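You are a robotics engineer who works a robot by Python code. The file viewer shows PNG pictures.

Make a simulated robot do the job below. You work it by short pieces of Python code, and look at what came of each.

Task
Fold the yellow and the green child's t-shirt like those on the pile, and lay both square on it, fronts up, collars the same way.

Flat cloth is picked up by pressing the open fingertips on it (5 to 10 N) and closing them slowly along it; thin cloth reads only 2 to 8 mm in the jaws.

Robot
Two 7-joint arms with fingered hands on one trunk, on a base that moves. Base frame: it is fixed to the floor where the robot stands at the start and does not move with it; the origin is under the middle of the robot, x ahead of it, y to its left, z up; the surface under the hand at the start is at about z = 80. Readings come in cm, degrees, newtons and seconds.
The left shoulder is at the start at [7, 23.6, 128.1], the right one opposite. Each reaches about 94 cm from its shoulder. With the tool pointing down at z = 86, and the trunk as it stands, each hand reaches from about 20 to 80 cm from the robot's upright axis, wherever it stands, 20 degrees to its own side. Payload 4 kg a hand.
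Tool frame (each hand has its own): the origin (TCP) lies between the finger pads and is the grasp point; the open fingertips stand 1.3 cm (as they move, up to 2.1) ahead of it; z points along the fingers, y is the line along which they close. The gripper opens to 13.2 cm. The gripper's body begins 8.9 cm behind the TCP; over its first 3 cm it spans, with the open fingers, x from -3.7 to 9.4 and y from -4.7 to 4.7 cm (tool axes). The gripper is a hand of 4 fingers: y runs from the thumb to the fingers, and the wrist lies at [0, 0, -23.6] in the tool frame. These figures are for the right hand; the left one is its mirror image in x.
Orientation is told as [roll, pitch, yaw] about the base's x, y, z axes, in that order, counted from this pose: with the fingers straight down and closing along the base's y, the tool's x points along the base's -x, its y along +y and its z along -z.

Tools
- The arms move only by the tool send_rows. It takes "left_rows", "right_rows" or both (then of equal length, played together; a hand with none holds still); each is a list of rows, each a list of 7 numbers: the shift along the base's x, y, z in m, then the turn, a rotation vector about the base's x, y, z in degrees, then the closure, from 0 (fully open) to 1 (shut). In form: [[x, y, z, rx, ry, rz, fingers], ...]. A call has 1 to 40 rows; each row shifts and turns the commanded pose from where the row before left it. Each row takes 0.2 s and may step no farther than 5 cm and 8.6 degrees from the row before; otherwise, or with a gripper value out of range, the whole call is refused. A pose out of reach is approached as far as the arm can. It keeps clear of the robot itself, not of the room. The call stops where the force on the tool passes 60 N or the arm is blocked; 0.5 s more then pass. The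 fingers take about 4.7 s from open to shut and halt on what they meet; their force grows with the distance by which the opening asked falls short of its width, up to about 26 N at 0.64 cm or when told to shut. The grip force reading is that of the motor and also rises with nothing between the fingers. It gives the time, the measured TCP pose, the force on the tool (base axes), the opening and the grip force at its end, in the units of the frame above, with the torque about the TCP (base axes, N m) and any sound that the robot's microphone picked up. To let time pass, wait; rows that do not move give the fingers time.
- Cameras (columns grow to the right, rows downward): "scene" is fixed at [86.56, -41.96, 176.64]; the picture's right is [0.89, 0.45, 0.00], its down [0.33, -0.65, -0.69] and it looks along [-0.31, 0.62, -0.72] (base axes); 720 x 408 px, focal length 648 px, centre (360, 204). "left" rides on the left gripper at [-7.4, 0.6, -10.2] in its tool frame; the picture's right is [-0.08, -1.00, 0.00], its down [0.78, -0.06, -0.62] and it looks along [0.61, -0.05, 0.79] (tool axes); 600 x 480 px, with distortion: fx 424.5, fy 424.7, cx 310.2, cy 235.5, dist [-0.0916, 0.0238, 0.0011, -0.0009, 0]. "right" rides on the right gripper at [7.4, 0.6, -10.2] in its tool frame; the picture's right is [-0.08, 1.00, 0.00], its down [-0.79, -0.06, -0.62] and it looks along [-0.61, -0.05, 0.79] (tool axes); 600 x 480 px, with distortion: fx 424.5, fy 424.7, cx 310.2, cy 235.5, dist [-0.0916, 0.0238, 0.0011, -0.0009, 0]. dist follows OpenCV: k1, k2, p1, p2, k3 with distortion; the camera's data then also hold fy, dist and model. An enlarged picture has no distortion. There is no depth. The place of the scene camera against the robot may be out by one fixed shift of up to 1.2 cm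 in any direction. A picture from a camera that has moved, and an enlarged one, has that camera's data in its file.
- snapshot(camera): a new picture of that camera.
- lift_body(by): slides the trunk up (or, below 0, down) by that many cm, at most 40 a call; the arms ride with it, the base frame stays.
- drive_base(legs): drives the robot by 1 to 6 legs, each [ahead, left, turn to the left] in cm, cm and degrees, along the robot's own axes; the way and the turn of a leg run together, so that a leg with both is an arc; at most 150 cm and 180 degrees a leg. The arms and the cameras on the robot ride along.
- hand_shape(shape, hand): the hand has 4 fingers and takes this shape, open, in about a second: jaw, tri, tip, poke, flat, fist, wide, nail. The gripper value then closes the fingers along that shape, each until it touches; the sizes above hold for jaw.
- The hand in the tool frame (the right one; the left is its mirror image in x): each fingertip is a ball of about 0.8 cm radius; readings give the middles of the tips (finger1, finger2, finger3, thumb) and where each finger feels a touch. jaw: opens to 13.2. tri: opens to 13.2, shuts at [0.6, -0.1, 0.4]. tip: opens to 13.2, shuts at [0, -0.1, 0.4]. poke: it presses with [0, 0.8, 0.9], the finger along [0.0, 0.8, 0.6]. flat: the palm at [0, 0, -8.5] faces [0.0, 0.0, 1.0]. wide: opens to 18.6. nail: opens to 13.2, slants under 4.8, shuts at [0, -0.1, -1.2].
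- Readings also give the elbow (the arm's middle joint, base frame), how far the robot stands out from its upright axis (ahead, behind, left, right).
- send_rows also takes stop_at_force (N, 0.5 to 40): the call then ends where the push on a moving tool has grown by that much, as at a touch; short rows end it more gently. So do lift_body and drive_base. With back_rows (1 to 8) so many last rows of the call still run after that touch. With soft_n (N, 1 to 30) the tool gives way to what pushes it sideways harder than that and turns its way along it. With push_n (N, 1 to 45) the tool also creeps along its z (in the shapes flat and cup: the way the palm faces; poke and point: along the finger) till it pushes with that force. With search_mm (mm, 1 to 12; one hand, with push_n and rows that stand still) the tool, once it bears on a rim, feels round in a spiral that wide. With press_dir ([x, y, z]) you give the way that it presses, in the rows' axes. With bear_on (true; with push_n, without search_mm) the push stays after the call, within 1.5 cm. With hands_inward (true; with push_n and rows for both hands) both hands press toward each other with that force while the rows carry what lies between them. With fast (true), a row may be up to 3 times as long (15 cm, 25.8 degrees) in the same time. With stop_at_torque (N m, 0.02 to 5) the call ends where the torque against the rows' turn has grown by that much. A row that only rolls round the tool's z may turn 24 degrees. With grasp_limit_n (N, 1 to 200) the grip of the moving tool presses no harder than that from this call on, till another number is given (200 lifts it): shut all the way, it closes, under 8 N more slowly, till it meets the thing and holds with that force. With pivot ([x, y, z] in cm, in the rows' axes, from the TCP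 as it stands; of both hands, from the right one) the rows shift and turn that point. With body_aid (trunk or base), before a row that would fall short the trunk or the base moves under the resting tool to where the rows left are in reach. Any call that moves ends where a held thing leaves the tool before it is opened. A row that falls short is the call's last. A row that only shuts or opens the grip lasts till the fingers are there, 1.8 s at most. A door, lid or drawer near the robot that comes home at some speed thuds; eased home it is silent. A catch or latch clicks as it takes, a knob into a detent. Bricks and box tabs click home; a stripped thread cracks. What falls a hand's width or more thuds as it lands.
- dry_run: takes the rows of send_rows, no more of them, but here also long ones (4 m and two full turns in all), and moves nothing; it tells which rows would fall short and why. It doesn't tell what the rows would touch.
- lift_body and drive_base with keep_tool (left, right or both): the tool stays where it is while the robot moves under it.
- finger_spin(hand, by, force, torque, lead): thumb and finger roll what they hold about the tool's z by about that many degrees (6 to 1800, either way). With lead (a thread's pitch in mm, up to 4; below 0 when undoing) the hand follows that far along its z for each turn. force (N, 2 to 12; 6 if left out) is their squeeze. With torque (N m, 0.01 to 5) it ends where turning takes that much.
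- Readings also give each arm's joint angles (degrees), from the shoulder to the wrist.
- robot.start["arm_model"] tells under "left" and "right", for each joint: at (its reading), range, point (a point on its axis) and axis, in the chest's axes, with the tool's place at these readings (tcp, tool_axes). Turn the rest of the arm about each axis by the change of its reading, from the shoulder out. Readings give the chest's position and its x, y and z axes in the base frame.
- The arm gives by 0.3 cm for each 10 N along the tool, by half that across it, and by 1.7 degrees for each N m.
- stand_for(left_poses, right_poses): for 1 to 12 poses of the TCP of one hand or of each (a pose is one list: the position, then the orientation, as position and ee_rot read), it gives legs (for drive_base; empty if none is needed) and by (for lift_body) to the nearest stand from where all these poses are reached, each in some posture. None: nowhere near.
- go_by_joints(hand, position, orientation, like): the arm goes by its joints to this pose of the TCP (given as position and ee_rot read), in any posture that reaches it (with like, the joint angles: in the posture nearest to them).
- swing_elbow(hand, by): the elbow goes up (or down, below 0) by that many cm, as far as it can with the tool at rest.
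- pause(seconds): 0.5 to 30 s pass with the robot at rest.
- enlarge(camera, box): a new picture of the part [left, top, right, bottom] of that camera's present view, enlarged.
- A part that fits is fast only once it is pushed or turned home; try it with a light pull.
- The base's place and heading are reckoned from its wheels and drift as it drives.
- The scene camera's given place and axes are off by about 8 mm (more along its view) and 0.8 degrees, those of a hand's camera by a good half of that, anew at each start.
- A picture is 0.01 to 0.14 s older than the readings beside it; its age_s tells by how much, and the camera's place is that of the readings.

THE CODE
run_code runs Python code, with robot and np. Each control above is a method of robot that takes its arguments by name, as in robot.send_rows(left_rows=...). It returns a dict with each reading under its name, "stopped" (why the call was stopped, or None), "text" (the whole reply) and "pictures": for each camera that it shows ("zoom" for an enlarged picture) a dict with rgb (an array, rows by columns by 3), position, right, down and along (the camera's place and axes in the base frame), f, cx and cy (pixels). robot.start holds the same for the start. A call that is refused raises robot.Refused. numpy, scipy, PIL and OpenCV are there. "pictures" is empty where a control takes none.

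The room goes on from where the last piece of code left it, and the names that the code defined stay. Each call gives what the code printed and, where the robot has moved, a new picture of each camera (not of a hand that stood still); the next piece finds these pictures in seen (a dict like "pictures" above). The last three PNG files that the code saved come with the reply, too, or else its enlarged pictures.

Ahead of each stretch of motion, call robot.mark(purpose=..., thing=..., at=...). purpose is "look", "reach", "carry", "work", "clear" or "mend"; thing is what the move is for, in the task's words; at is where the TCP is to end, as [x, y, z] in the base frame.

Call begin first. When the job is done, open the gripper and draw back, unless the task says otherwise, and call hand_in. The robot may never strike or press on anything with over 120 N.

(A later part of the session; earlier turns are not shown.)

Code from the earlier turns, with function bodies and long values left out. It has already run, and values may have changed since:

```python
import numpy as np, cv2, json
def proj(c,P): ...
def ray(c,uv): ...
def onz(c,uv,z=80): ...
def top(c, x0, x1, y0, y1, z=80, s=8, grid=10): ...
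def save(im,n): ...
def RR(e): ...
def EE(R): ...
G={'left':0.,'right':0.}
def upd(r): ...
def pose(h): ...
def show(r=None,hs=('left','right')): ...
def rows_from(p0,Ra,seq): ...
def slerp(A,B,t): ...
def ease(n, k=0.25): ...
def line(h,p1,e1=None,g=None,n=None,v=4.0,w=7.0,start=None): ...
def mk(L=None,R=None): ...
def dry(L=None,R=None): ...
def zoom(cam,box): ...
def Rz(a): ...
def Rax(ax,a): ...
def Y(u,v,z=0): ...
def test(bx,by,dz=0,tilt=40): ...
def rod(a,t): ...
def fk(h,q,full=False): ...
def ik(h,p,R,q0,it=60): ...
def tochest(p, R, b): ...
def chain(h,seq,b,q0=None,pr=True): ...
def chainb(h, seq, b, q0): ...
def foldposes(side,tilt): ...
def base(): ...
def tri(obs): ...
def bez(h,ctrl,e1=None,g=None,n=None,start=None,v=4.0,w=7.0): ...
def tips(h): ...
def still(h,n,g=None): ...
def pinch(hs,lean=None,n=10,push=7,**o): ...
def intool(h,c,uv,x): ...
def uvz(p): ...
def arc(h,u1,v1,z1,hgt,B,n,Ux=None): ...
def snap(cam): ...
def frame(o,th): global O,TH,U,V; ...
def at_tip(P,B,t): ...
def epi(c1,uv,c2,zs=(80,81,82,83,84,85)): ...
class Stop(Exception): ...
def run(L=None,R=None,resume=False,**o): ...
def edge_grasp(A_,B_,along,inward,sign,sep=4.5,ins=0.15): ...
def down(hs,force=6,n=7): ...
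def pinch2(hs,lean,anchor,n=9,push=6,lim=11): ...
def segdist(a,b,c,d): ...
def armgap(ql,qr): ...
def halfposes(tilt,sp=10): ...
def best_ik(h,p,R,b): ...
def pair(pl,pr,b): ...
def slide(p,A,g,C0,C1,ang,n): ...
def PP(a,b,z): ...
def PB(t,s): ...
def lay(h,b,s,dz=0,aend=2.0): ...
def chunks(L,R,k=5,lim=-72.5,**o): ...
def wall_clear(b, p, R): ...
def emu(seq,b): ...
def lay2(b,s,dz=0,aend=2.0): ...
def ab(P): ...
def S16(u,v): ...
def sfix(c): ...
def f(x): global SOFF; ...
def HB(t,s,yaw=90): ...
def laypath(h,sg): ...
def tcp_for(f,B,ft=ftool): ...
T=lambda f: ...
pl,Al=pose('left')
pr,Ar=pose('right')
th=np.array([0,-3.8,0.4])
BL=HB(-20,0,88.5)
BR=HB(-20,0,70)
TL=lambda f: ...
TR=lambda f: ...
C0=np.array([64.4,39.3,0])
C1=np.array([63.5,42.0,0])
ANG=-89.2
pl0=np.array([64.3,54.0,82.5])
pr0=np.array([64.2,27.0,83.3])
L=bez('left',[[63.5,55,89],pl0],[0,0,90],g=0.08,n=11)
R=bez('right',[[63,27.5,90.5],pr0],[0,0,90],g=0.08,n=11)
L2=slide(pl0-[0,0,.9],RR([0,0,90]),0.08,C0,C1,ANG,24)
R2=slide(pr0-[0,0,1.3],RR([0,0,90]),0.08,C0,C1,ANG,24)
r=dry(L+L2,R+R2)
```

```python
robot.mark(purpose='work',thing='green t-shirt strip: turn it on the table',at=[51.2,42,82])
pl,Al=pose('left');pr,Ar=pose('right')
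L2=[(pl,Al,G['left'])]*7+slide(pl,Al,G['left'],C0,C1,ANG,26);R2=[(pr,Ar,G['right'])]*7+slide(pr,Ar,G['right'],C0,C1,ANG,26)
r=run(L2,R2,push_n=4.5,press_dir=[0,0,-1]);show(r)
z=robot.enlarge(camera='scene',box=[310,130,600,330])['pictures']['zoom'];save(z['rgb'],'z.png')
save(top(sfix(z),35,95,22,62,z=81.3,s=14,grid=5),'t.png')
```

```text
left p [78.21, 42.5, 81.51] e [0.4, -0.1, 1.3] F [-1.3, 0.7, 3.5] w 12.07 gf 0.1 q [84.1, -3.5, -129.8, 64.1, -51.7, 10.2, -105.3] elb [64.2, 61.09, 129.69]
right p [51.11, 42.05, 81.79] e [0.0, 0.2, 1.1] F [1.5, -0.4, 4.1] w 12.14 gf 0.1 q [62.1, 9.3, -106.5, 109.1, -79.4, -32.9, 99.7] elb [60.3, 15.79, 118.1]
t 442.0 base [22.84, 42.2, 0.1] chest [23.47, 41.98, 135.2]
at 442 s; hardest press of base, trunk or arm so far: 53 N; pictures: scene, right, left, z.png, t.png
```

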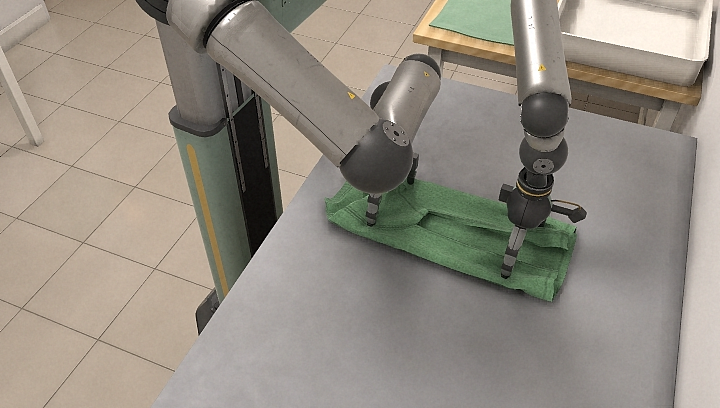

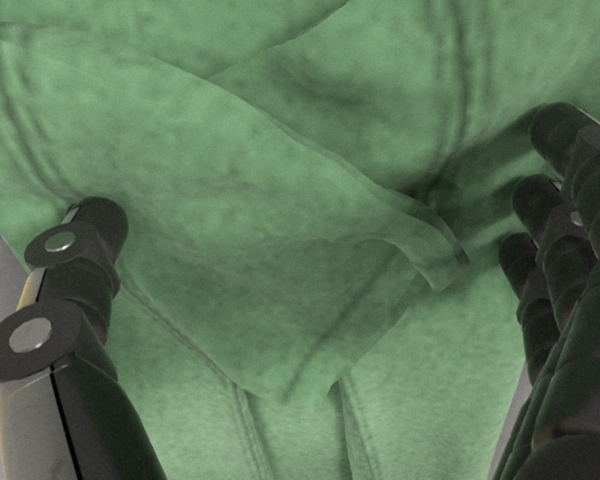

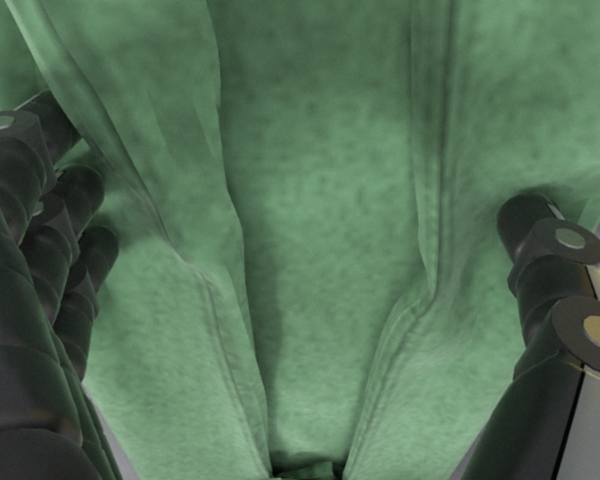

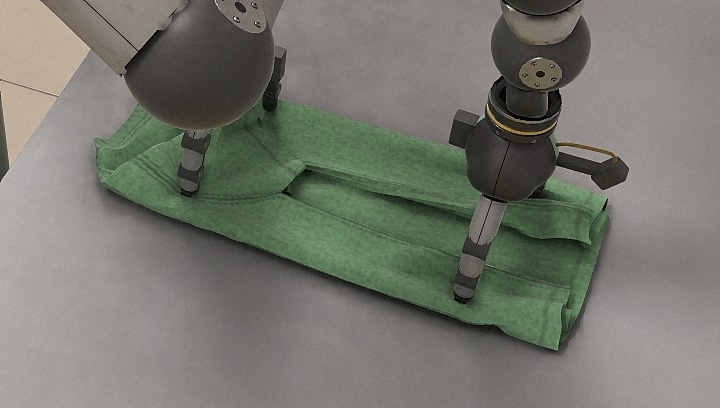

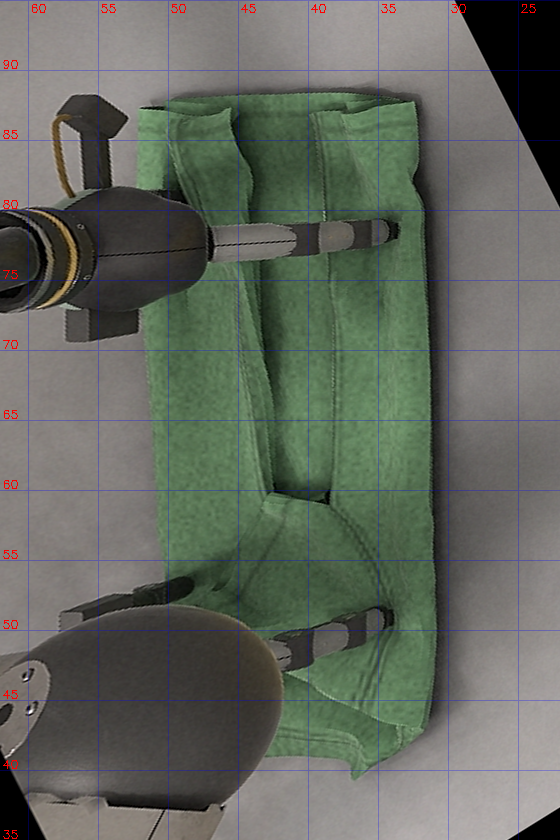

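```python
pl,Al=pose('left');pr,Ar=pose('right')
L=line('left',pl+[0,0.5,3.5],n=3);R=line('right',pr+[0,0,3.5],n=3)
L+=bez('left',[pl+[2,6,9],[84.5,49.3,87.5]],HB(0,-4,90),g=0.66,n=16,start=L[-1])
R+=bez('right',[pr+[6,-12,9],[76,32,90],[84.5,35.2,87.5]],HB(0,4,90),g=0.66,n=16,start=R[-1])
print([round(np.linalg.norm((a[0]-b[0])[:2])) for a,b in zip(L,R)])
r=dry(L,R)
if 'every row' in r['text']:
    robot.mark(purpose='reach',thing='green t-shirt, hem corners',at=[85,35.3,81.6])
    r=run(L,R,resume=True);show(r)
    cl=snap('left');cr=snap('right');z=robot.enlarge(camera='scene',box=[310,130,600,330])['pictures']['zoom'];save(z['rgb'],'z.png')
    a=top(cl,70,95,28,56,z=81.2,s=20,grid=5);b=top(cr,70,95,28,56,z=81.2,s=20,grid=5)
    for t in tips('left'): cv2.circle(a,(int((56-t[1])*20),int((95-t[0])*20)),4,(255,255,0),-1)
    for t in tips('right'): cv2.circle(b,(int((56-t[1])*20),int((95-t[0])*20)),4,(255,255,0),-1)
    save(np.hstack([a,b]),'t.png');save(top(sfix(z),35,95,22,62,z=81.3,s=14,grid=5),'t2.png')
```

```text
[27, 27, 27, 27, 26, 25, 24, 23, 22, 21, 20, 19, 18, 17, 16, 16, 15, 14, 14]
every row is in reach
left fingertips at the last pose, as now bent (base frame): [[77.6, 51.5, 86.7], [77.6, 49.2, 86.9], [77.5, 46.9, 87.0], [91.5, 49.2, 87.1]]
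right fingertips at the last pose, as now bent (base frame): [[77.7, 32.9, 86.7], [77.7, 35.2, 86.8], [77.6, 37.5, 87.0], [91.6, 35.1, 86.9]]
left p [84.45, 49.22, 87.4] e [-0.1, 4.0, 89.5] F [-0.2, 0.3, 0.4] w 4.39 gf 0.1 q [81.6, 10.6, -108.3, 59.9, -65.4, 4.8, -39.2] elb [64.21, 69.02, 129.2]
right p [84.57, 35.16, 87.31] e [0.1, -4.3, 89.8] F [0.3, -0.5, 0.7] w 4.52 gf 0.0 q [89.1, 7.2, -125.6, 63.7, -52.9, 16.0, -27.9] elb [64.78, 16.61, 132.91]
t 446.4 base [22.84, 42.2, 0.1] chest [23.66, 42.02, 135.19]
at 446 s; hardest press of base, trunk or arm so far: 53 N; pictures: scene, right, left, z.png, t.png, t2.png
```

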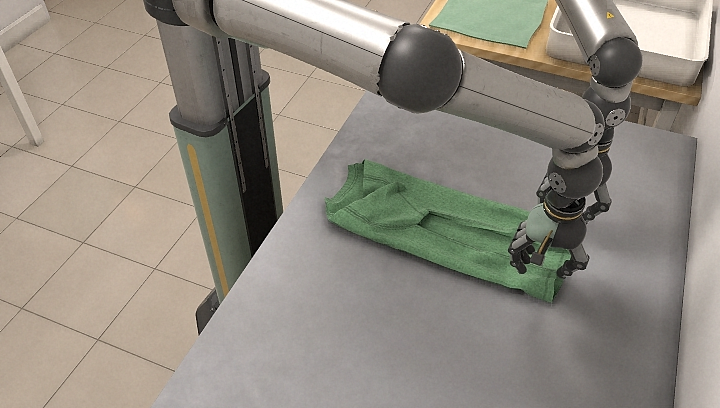

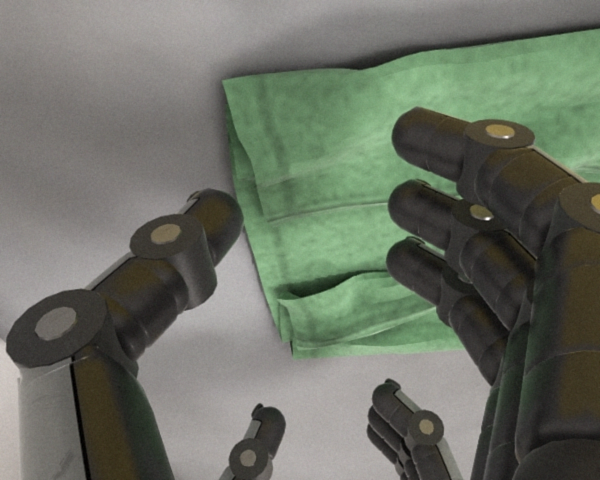

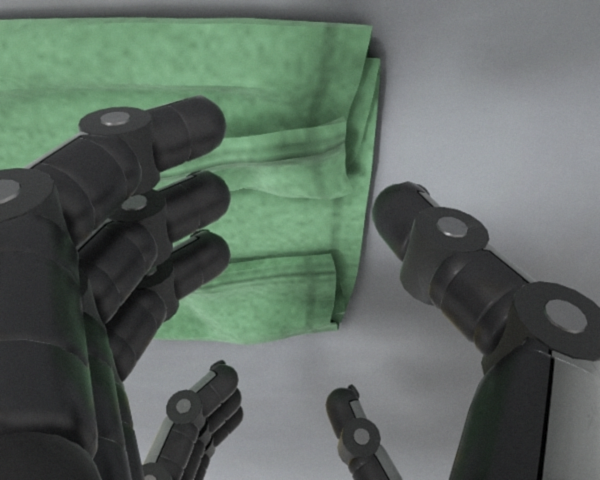

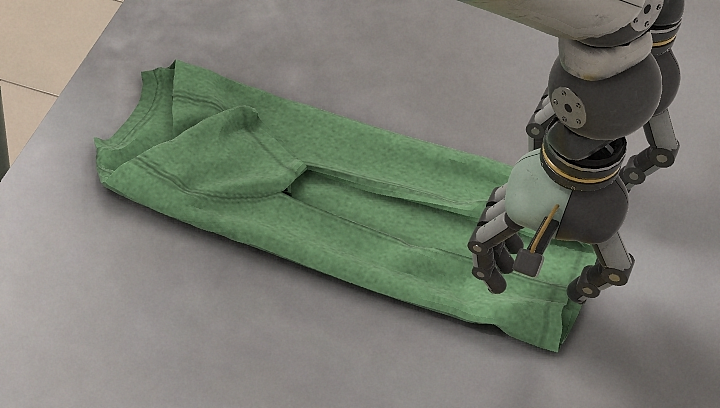

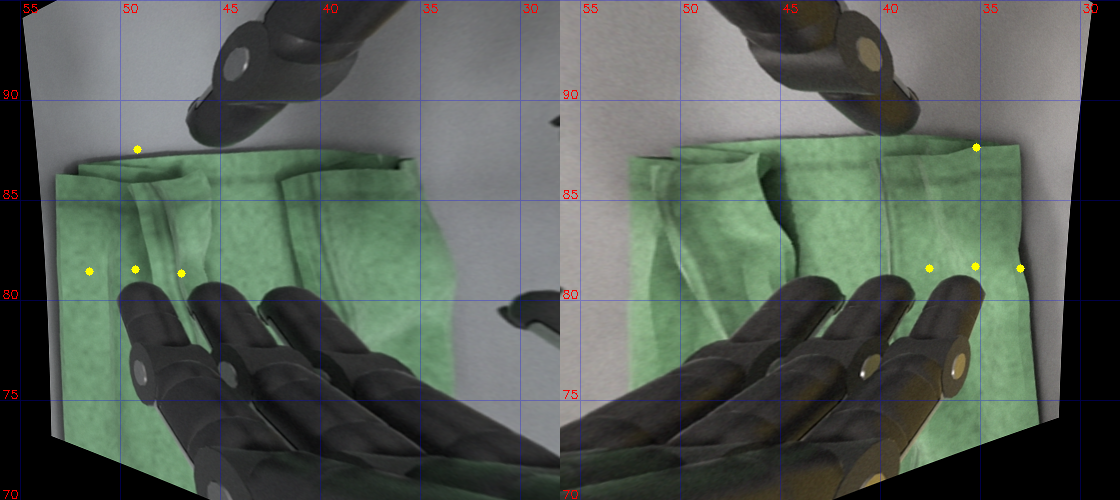

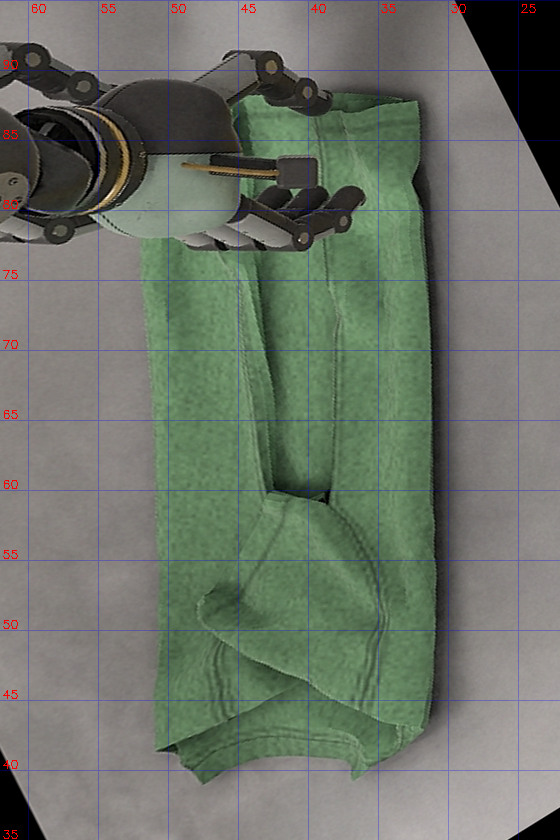

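```python
L=line('left',[84.3,49.8,82.3],HB(-1.5,-3.5,91),g=0.74,n=7);R=line('right',[85.35,36.2,82.4],HB(-1.5,3.5,89),g=0.74,n=7)
run(L,R);down(['left','right'],6,9);print(tips('left'),tips('right'))
```

```text
left z 81.5 F [-0.7, 0.4, 6.1] cop y 1.14 cop x 0.15
right z 81.87 F [-0.3, 0.2, 5.3] cop y 1.33 cop x -0.17
[[81.69 52.   80.8 ]
 [81.79 49.84 80.95]
 [81.82 47.5  81.23]
 [86.95 49.83 80.99]] [[83.09 33.93 81.21]
 [83.34 36.21 81.46]
 [83.22 38.46 81.57]
 [87.52 36.12 81.55]]
at 451 s; hardest press of base, trunk or arm so far: 53 N; pictures: scene, right, left
```

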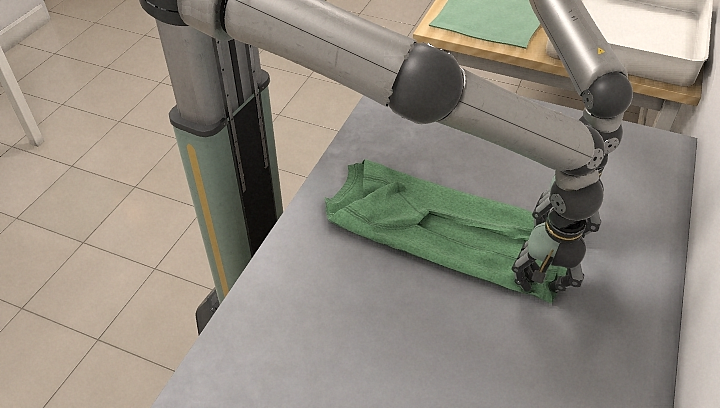

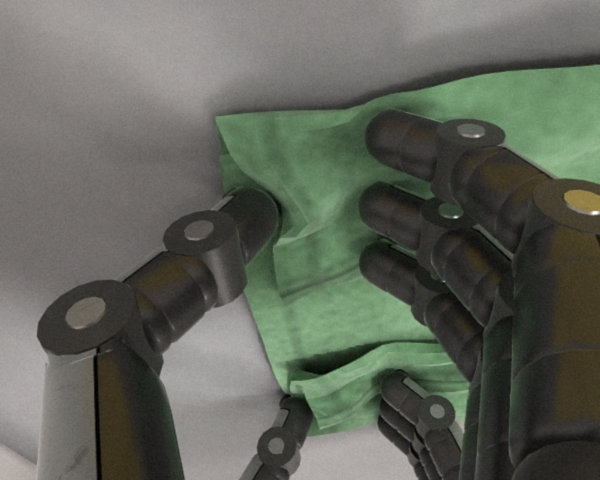

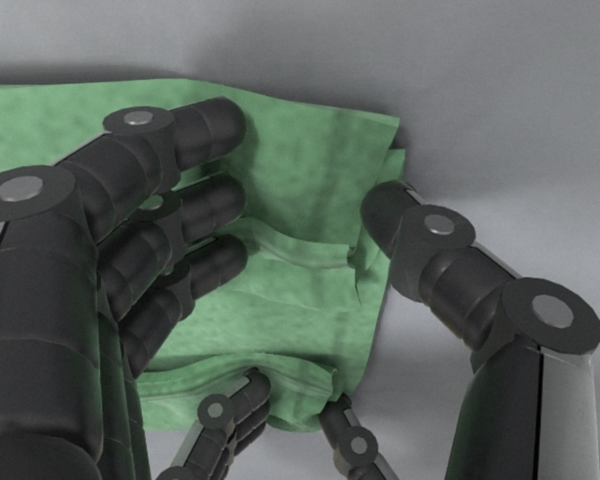

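```python
pinch2(['left','right'],{'left':-1.2,'right':-1.3},{'left':1.35,'right':1.05},lim=13)
z=robot.enlarge(camera='scene',box=[310,130,600,330])['pictures']['zoom'];save(top(sfix(z),35,95,22,62,z=81.0,s=14,grid=5),'t2.png')
```

```text
left [83.0, 49.77, 81.38] w 1.12 gf 12.9 [[-2.25, 0.8, 0.25], [0.03, 1.27, 0.37], [2.22, 1.0, 0.23], [-0.02, -0.88, 0.02]] [0.8, -0.2, 5.7]
right [84.32, 36.19, 81.69] w 0.68 gf 13.0 [[2.25, 0.73, 0.33], [0.01, 1.12, 0.49], [-2.3, 0.55, 0.28], [0.04, -0.66, 0.05]] [1.5, 0.2, 6.0]
at 455 s; hardest press of base, trunk or arm so far: 53 N; pictures: scene, right, left, t2.png
```

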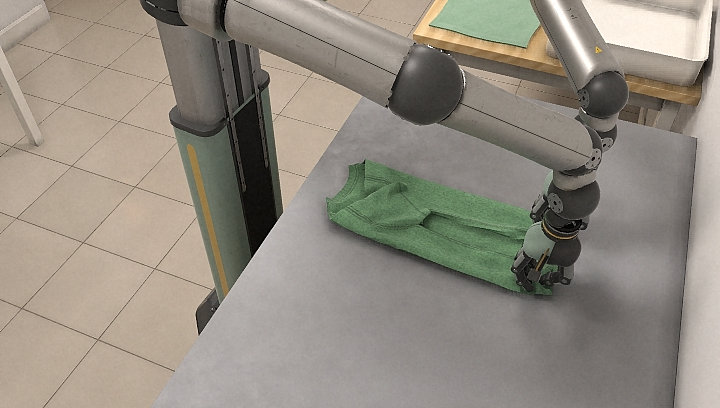

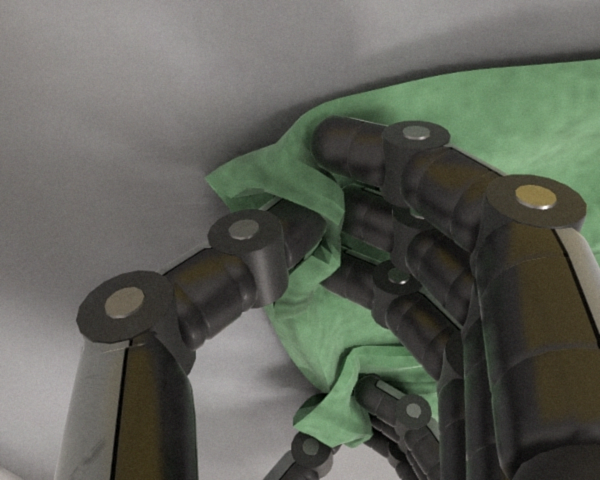

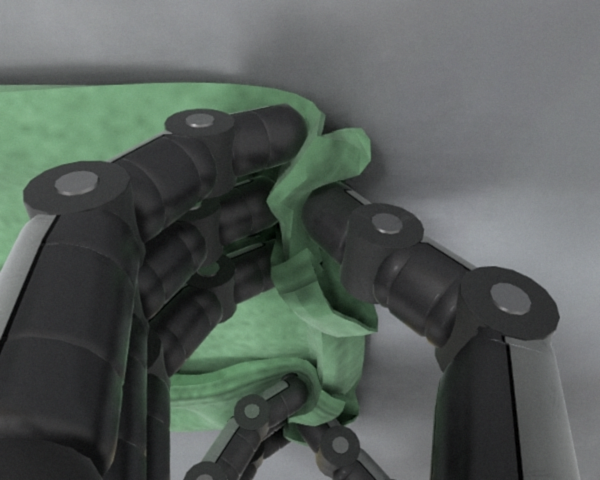

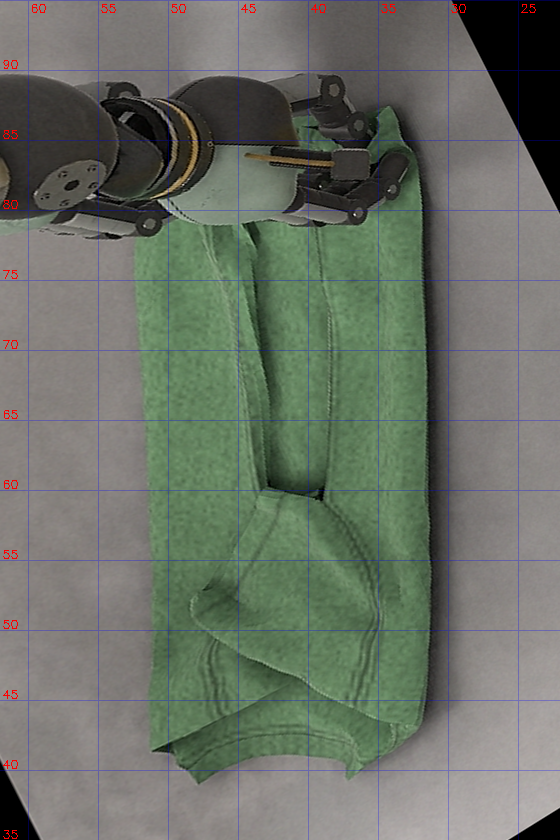

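```python
pl,Al=pose('left');pr,Ar=pose('right')
robot.mark(purpose='work',thing='green t-shirt: fold in half, hem to the shoulders',at=[46.5,35.4,84.5])
L=bez('left',[pl+[-1.5,0,7],pl+[-12,-0.3,13]],HB(12,-3.5,90),n=10);R=bez('right',[pr+[-1.5,0,7],pr+[-12,-0.3,13]],HB(12,3.5,90),n=10)
r=run(L,R,resume=True);show(r)
z=robot.enlarge(camera='scene',box=[310,130,600,330])['pictures']['zoom'];save(z['rgb'],'z.png')
```

```text
left p [70.89, 49.53, 94.11] e [-11.9, 3.6, 89.3] F [0.0, -0.3, 0.2] w 0.68 gf 13.0 q [84.5, 27.4, -103.3, 112.0, -71.7, -22.0, -7.9] elb [62.11, 78.88, 131.79]
right p [72.22, 35.82, 94.44] e [-11.5, -3.5, 90.7] F [0.7, -0.3, 0.7] w 0.31 gf 12.6 q [95.7, 21.3, -116.7, 109.8, -60.6, -14.5, -4.4] elb [63.39, 8.49, 137.61]
t 457.8 base [22.84, 42.2, 0.1] chest [23.56, 42.03, 135.59]
at 458 s; hardest press of base, trunk or arm so far: 53 N; pictures: scene, right, left, z.png
```

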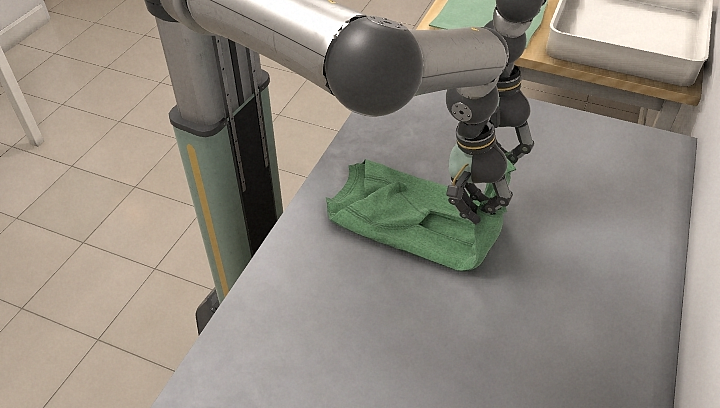

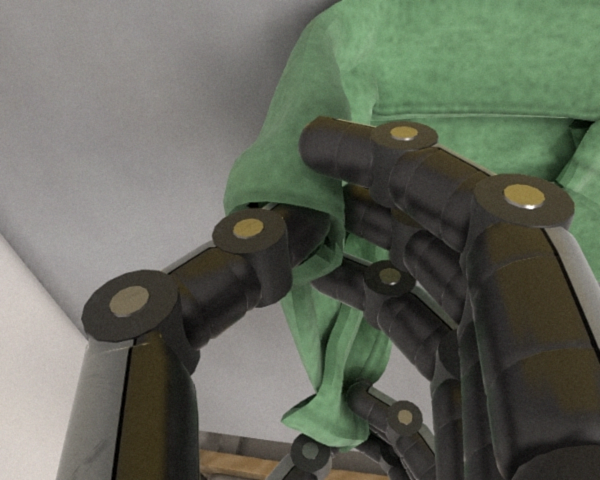

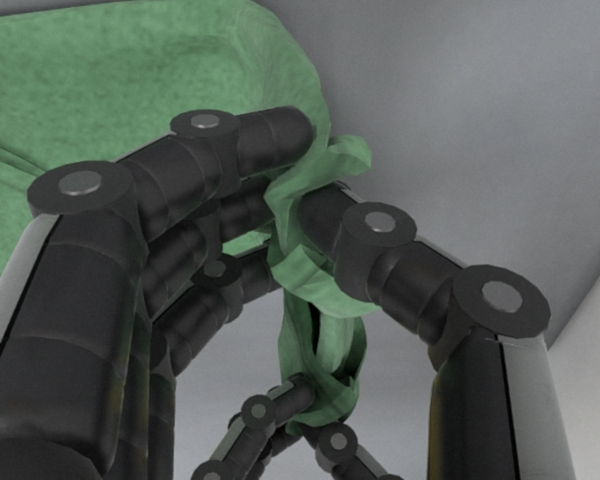

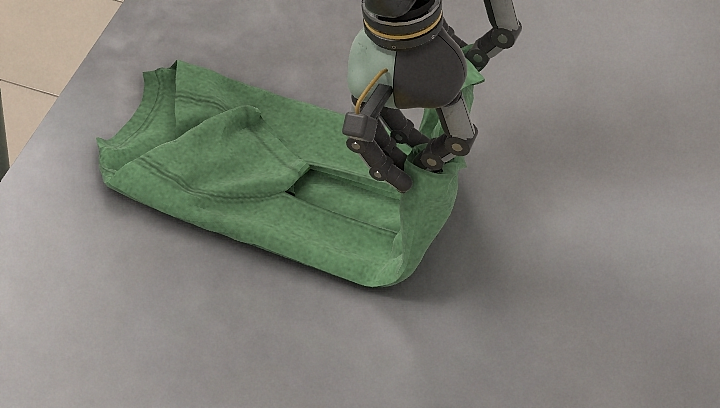

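```python
z1=robot.enlarge(camera='left',box=[220,270,430,480])['pictures']['zoom'];z2=robot.enlarge(camera='right',box=[220,240,450,480])['pictures']['zoom']
save(np.hstack([z1['rgb'],z2['rgb']]),'zz.png')
z=robot.enlarge(camera='scene',box=[440,150,560,280])['pictures']['zoom'];save(z['rgb'],'z.png')
```

```text
at 458 s; hardest press of base, trunk or arm so far: 53 N; pictures: zz.png, z.png
```

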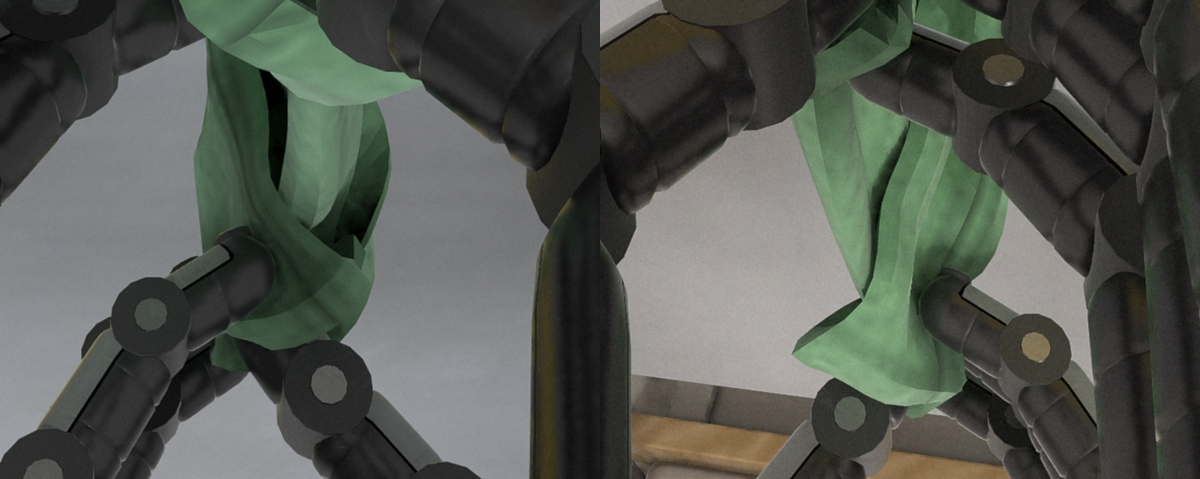

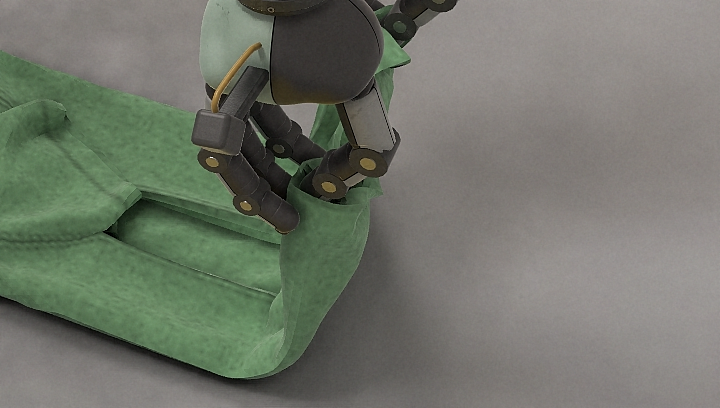

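```python
r=upd(robot.drive_base(legs=[[-19,0,0]]));show(r)
pl,Al=pose('left');pr,Ar=pose('right')
L=bez('left',[[47.0,49.1,91.5],[45.3,49.0,84.6]],HB(33,-3.5,90),n=10);R=bez('right',[[48.2,35.5,91.8],[46.5,35.5,84.9]],HB(33,3.5,90),n=10)
r=dry(L,R)
if 'every row' in r['text']:
    r=run(L,R,resume=True);show(r)
z=robot.enlarge(camera='scene',box=[290,120,500,300])['pictures']['zoom'];save(z['rgb'],'z.png')
save(top(sfix(z),32,76,22,62,z=82,s=16,grid=5),'t2.png')
```

```text
left p [51.86, 49.63, 94.13] e [-12.0, 3.6, 89.4] F [-0.1, 0.2, 0.0] w 0.61 gf 13.4 q [84.5, 27.4, -103.3, 111.9, -71.7, -22.0, -7.9] elb [43.02, 79.0, 131.8]
right p [53.22, 35.92, 94.44] e [-11.6, -3.5, 90.7] F [0.6, -0.2, 1.0] w 0.31 gf 13.7 q [95.7, 21.2, -116.7, 109.7, -60.5, -14.5, -4.5] elb [44.52, 8.59, 137.5]
t 460.0 base [4.05, 41.97, 0.2] chest [4.49, 42.1, 135.6]
every row is in reach
left fingertips at the last pose, as now bent (base frame): [[45.1, 51.3, 83.9], [44.6, 49.0, 83.3], [44.9, 46.7, 84.0], [46.0, 49.0, 84.9]]
right fingertips at the last pose, as now bent (base frame): [[46.4, 33.2, 84.4], [45.9, 35.5, 83.7], [46.4, 37.8, 84.6], [47.1, 35.5, 85.1]]
left p [45.29, 49.03, 84.57] e [-33.2, 3.0, 88.0] F [0.1, 0.0, 0.3] w 0.61 gf 13.3 q [70.0, 21.6, -119.4, 117.7, -60.3, -66.6, -1.3] elb [41.81, 75.89, 122.7]
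right p [46.58, 35.41, 84.86] e [-33.1, -3.0, 91.9] F [1.1, -0.6, 1.8] w 0.31 gf 12.9 q [78.1, 15.6, -127.6, 116.8, -57.2, -61.2, 5.9] elb [44.1, 11.6, 126.71]
t 462.5 base [4.07, 41.97, 0.2] chest [4.51, 42.07, 135.57]
at 463 s; hardest press of base, trunk or arm so far: 53 N; pictures: scene, right, left, z.png, t2.png
```

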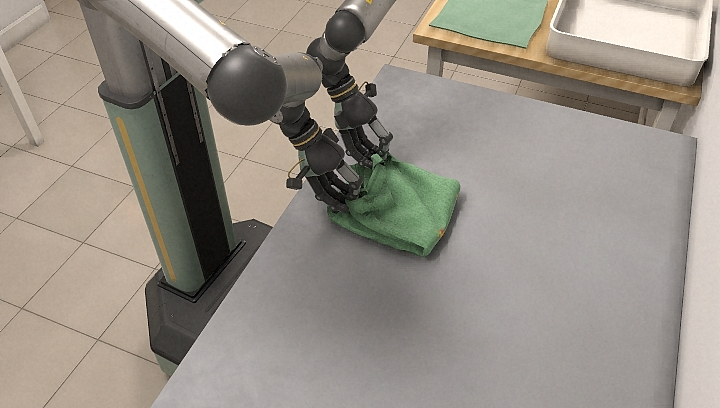

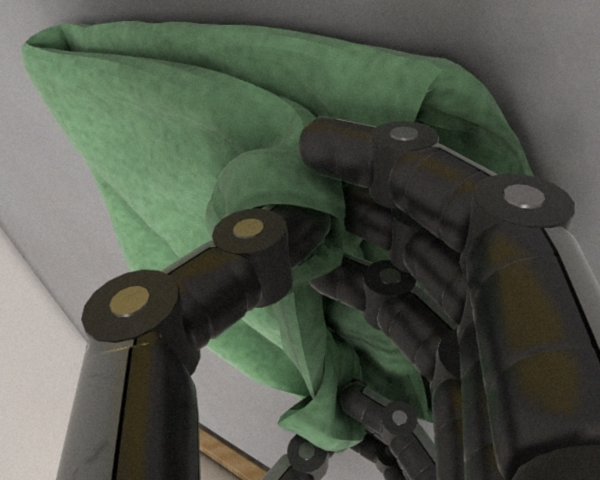

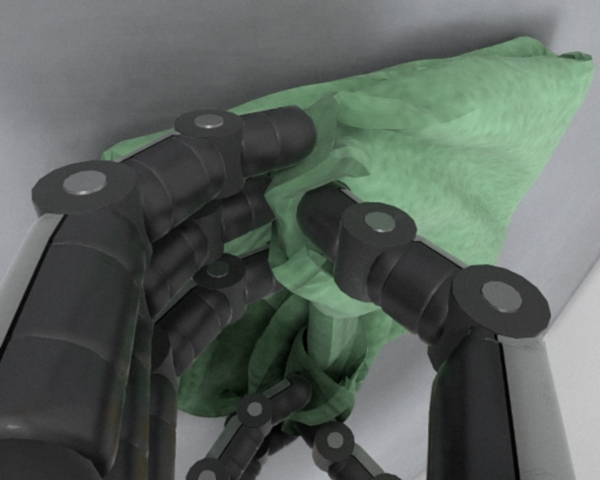

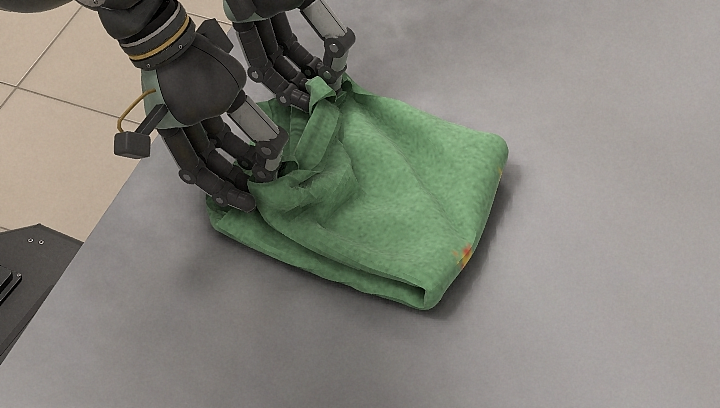

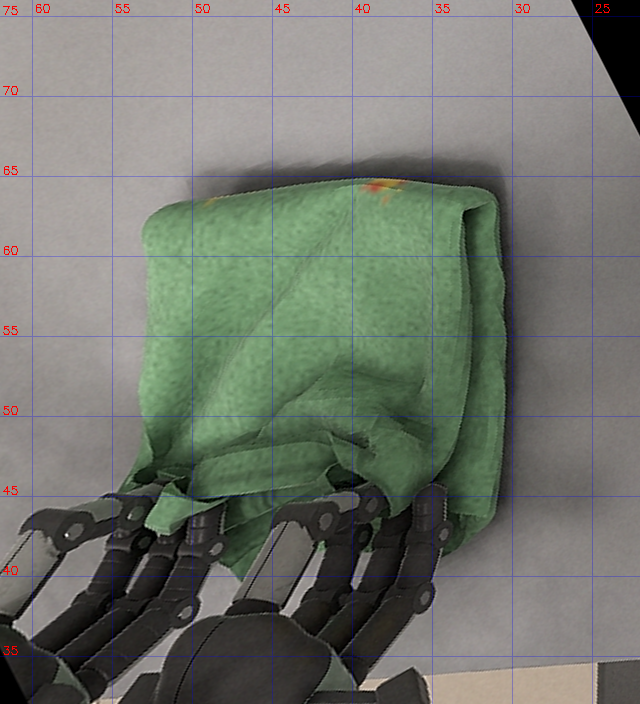

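```python
print(pose('left')[0],pose('right')[0],base(),G)
pl,Al=pose('left');pr,Ar=pose('right')
robot.mark(purpose='clear',thing='green t-shirt, hem',at=[46,35.4,90])
L=line('left',pl+[-1.2,0,0.7],HB(28,-3.5,90),g=0.78,n=6);R=line('right',pr+[-1.8,0,0.8],HB(28,3.5,90),g=0.78,n=6)
L+=bez('left',[pl+[-3.2,0,3.0],pl+[0.5,0.3,5.5]],HB(-10,-3.5,90),g=0.58,n=9,start=L[-1]);R+=bez('right',[pr+[-4.2,0,3.2],pr+[0.0,-0.3,5.7]],HB(-10,3.5,90),g=0.58,n=9,start=R[-1])
r=dry(L,R)
if 'every row' in r['text']:
    r=run(L,R,resume=True);show(r);print(tips('left'),tips('right'))
    cl=snap('left');cr=snap('right');z=robot.enlarge(camera='scene',box=[290,120,500,300])['pictures']['zoom'];save(z['rgb'],'z.png')
    save(np.hstack([top(c,34,70,26,58,z=83.5,s=16,grid=5) for c in(cl,cr)]),'t.png')
```

```text
[45.29 49.03 84.57] [46.58 35.41 84.86] (4.07, 41.97, 0.2, 135.57) {'left': 1.0, 'right': 1.0}
every row is in reach
left fingertips at the last pose, as now bent (base frame): [[45.2, 51.6, 89.8], [44.4, 49.3, 89.7], [45.3, 47.0, 90.0], [46.6, 49.3, 89.9]]
right fingertips at the last pose, as now bent (base frame): [[46.1, 32.9, 90.3], [45.3, 35.2, 90.2], [46.2, 37.5, 90.4], [47.1, 35.2, 90.3]]
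left p [45.85, 49.32, 90.03] e [10.2, 3.4, 90.9] F [-0.4, 0.0, 0.4] w 5.44 gf 0.0 q [81.7, 23.9, -105.9, 101.5, -71.3, -0.8, -12.7] elb [43.5, 77.0, 130.0]
right p [46.5, 35.19, 90.62] e [10.2, -3.4, 89.5] F [0.0, 0.1, 0.3] w 5.47 gf 0.1 q [86.9, 22.0, -111.9, 101.5, -66.5, 3.2, -11.2] elb [44.3, 8.31, 132.69]
t 466.8 base [4.07, 41.97, 0.2] chest [4.59, 42.09, 135.61]
[[42.2  51.59 90.04]
 [42.33 49.19 90.17]
 [42.35 46.92 90.17]
 [49.5  49.31 88.98]] [[43.   32.98 90.63]
 [42.89 35.23 90.66]
 [43.01 37.52 90.9 ]
 [50.12 35.2  89.72]]
at 467 s; hardest press of base, trunk or arm so far: 53 N; pictures: scene, right, left, z.png, t.png
```

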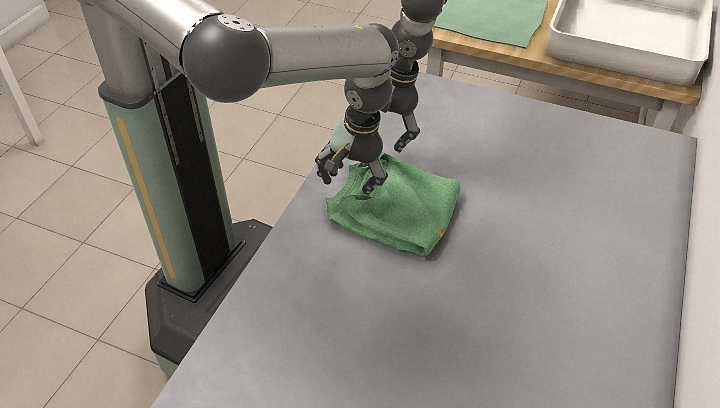

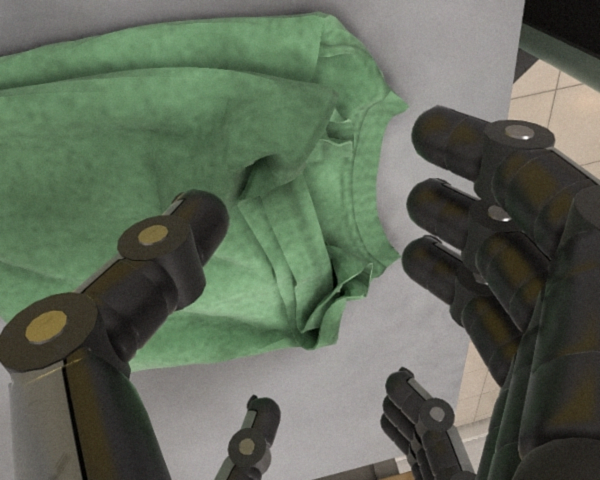

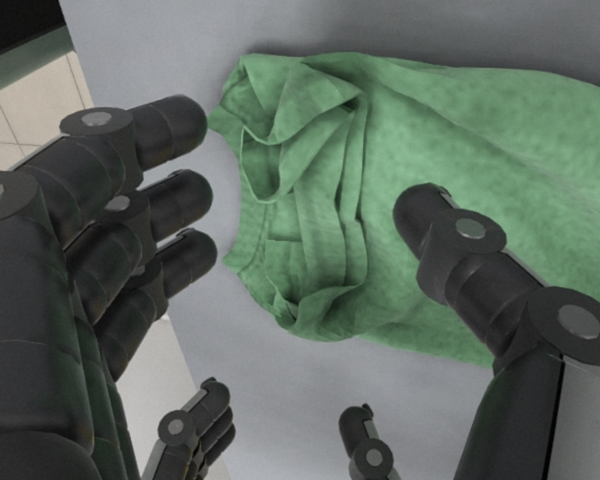

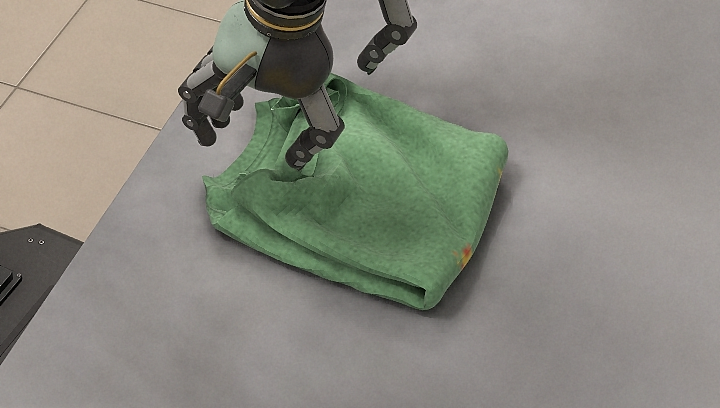

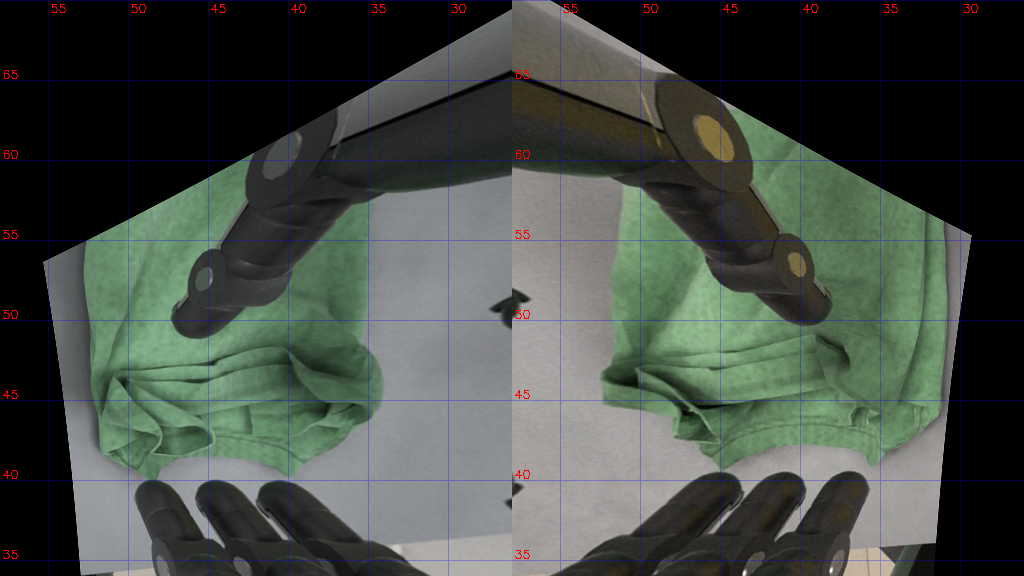

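```python
th=np.array([0,-3.6,0.4]);BL=HB(-22,-9,90);BR=HB(-22,9,90)
TL=lambda f:tcp_for(f,BL,th);TR=lambda f:tcp_for(f,BR,th)
L=bez('left',[TL([50,48.6,86]),TL([49,48.5,84.2])],BL,n=5);R=bez('right',[TR([52,37.5,86.3]),TR([51,37.6,84.4])],BR,n=5)
L+=bez('left',[TL([44,48.5,84.0]),TL([40,48.5,83.4]),TL([38.5,48.5,83.3]),TL([38.5,48.5,88])],start=L[-1],n=12)
R+=bez('right',[TR([45.5,37.6,84.2]),TR([41.5,37.6,83.6]),TR([40,37.6,83.5]),TR([40,37.6,88])],start=R[-1],n=12)
r=dry(L,R);print(pair(L[-1][:2],R[-1][:2],base())[:3],pair(L[10][:2],R[10][:2],base())[:3])
if 'every row' in r['text']:
    robot.mark(purpose='work',thing='green t-shirt: smooth the hem flat',at=list(R[-1][0]))
    r=run(L,R,resume=True);show(r)
    cl=snap('left');cr=snap('right');z=robot.enlarge(camera='scene',box=[290,120,500,300])['pictures']['zoom'];save(z['rgb'],'z.png')
    save(top(sfix(z),32,76,22,62,z=83,s=16,grid=5),'t2.png')
```

```text
every row is in reach
left fingertips at the last pose, as now bent (base frame): [[31.7, 50.8, 90.3], [31.9, 48.5, 90.6], [32.0, 46.2, 90.9], [38.6, 48.5, 88.0]]
right fingertips at the last pose, as now bent (base frame): [[33.3, 35.4, 90.2], [33.5, 37.6, 90.5], [33.6, 39.9, 90.8], [40.2, 37.6, 88.0]]
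(22, 22, 17) (22, 22, 17)
left p [35.39, 48.57, 89.74] e [22.2, 8.5, 93.2] F [-0.5, 0.0, -0.1] w 5.44 gf 0.0 q [75.7, 29.4, -104.3, 111.8, -68.8, 3.5, -8.1] elb [41.6, 80.1, 127.01]
right p [36.88, 37.53, 89.66] e [22.0, -8.5, 86.8] F [-0.3, 0.4, 0.1] w 5.51 gf 0.0 q [80.2, 25.0, -109.5, 108.6, -63.9, 6.6, -6.5] elb [43.2, 6.61, 129.0]
t 470.6 base [4.07, 41.97, 0.2] chest [4.54, 42.09, 135.59]
at 471 s; hardest press of base, trunk or arm so far: 53 N; pictures: scene, right, left, z.png, t2.png
```

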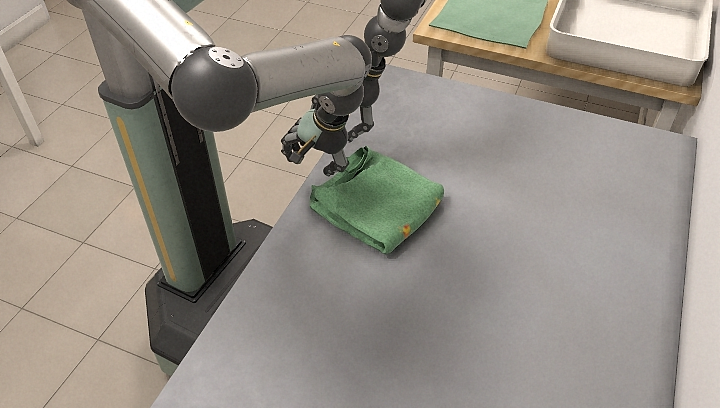

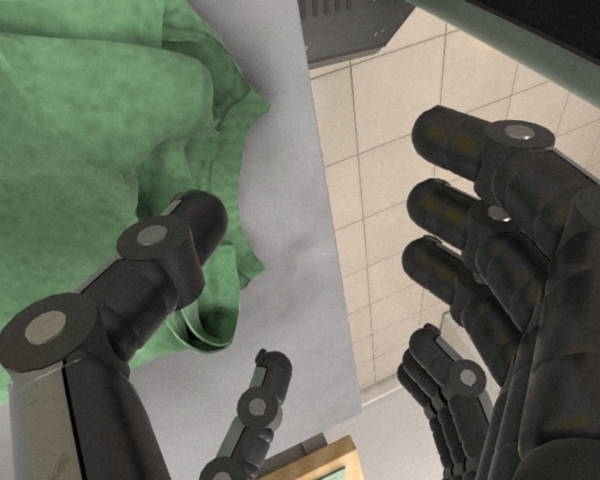

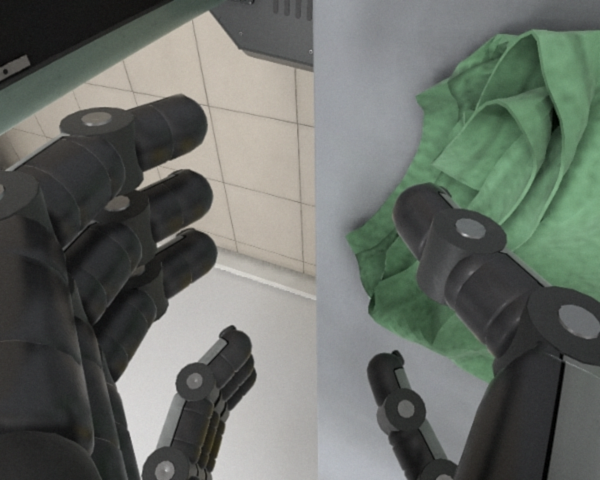

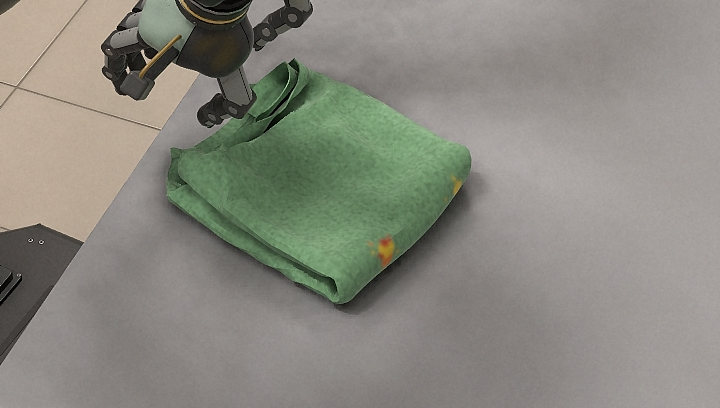

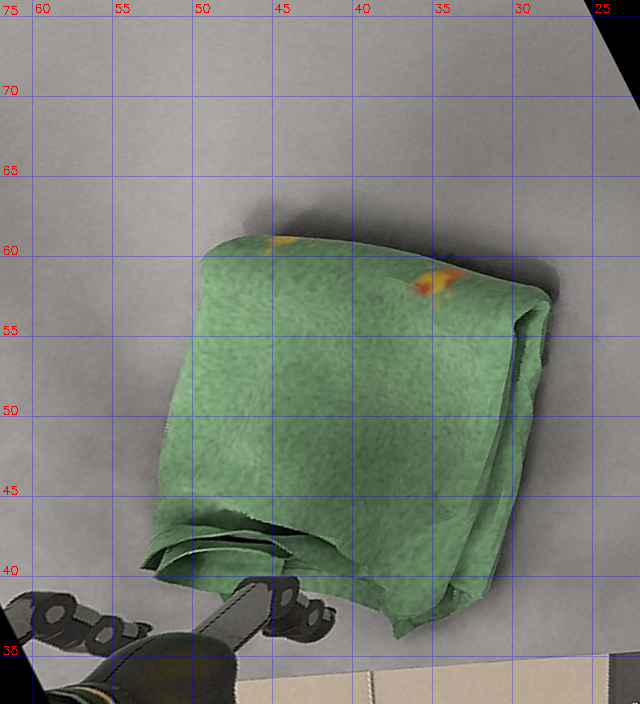

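```python
z1=robot.enlarge(camera='left',box=[330,0,600,400])['pictures']['zoom'];z2=robot.enlarge(camera='right',box=[0,0,290,420])['pictures']['zoom']
save(np.hstack([z1['rgb'],z2['rgb']]),'zz.png')
z3=robot.enlarge(camera='scene',box=[300,135,400,225])['pictures']['zoom'];save(z3['rgb'],'z.png')
save(np.hstack([top(c,30,60,26,58,z=zz,s=16,grid=5) for c,zz in((cl,81),(cr,81))]),'t.png')
```

```text
at 471 s; hardest press of base, trunk or arm so far: 53 N; pictures: zz.png, z.png, t.png
```

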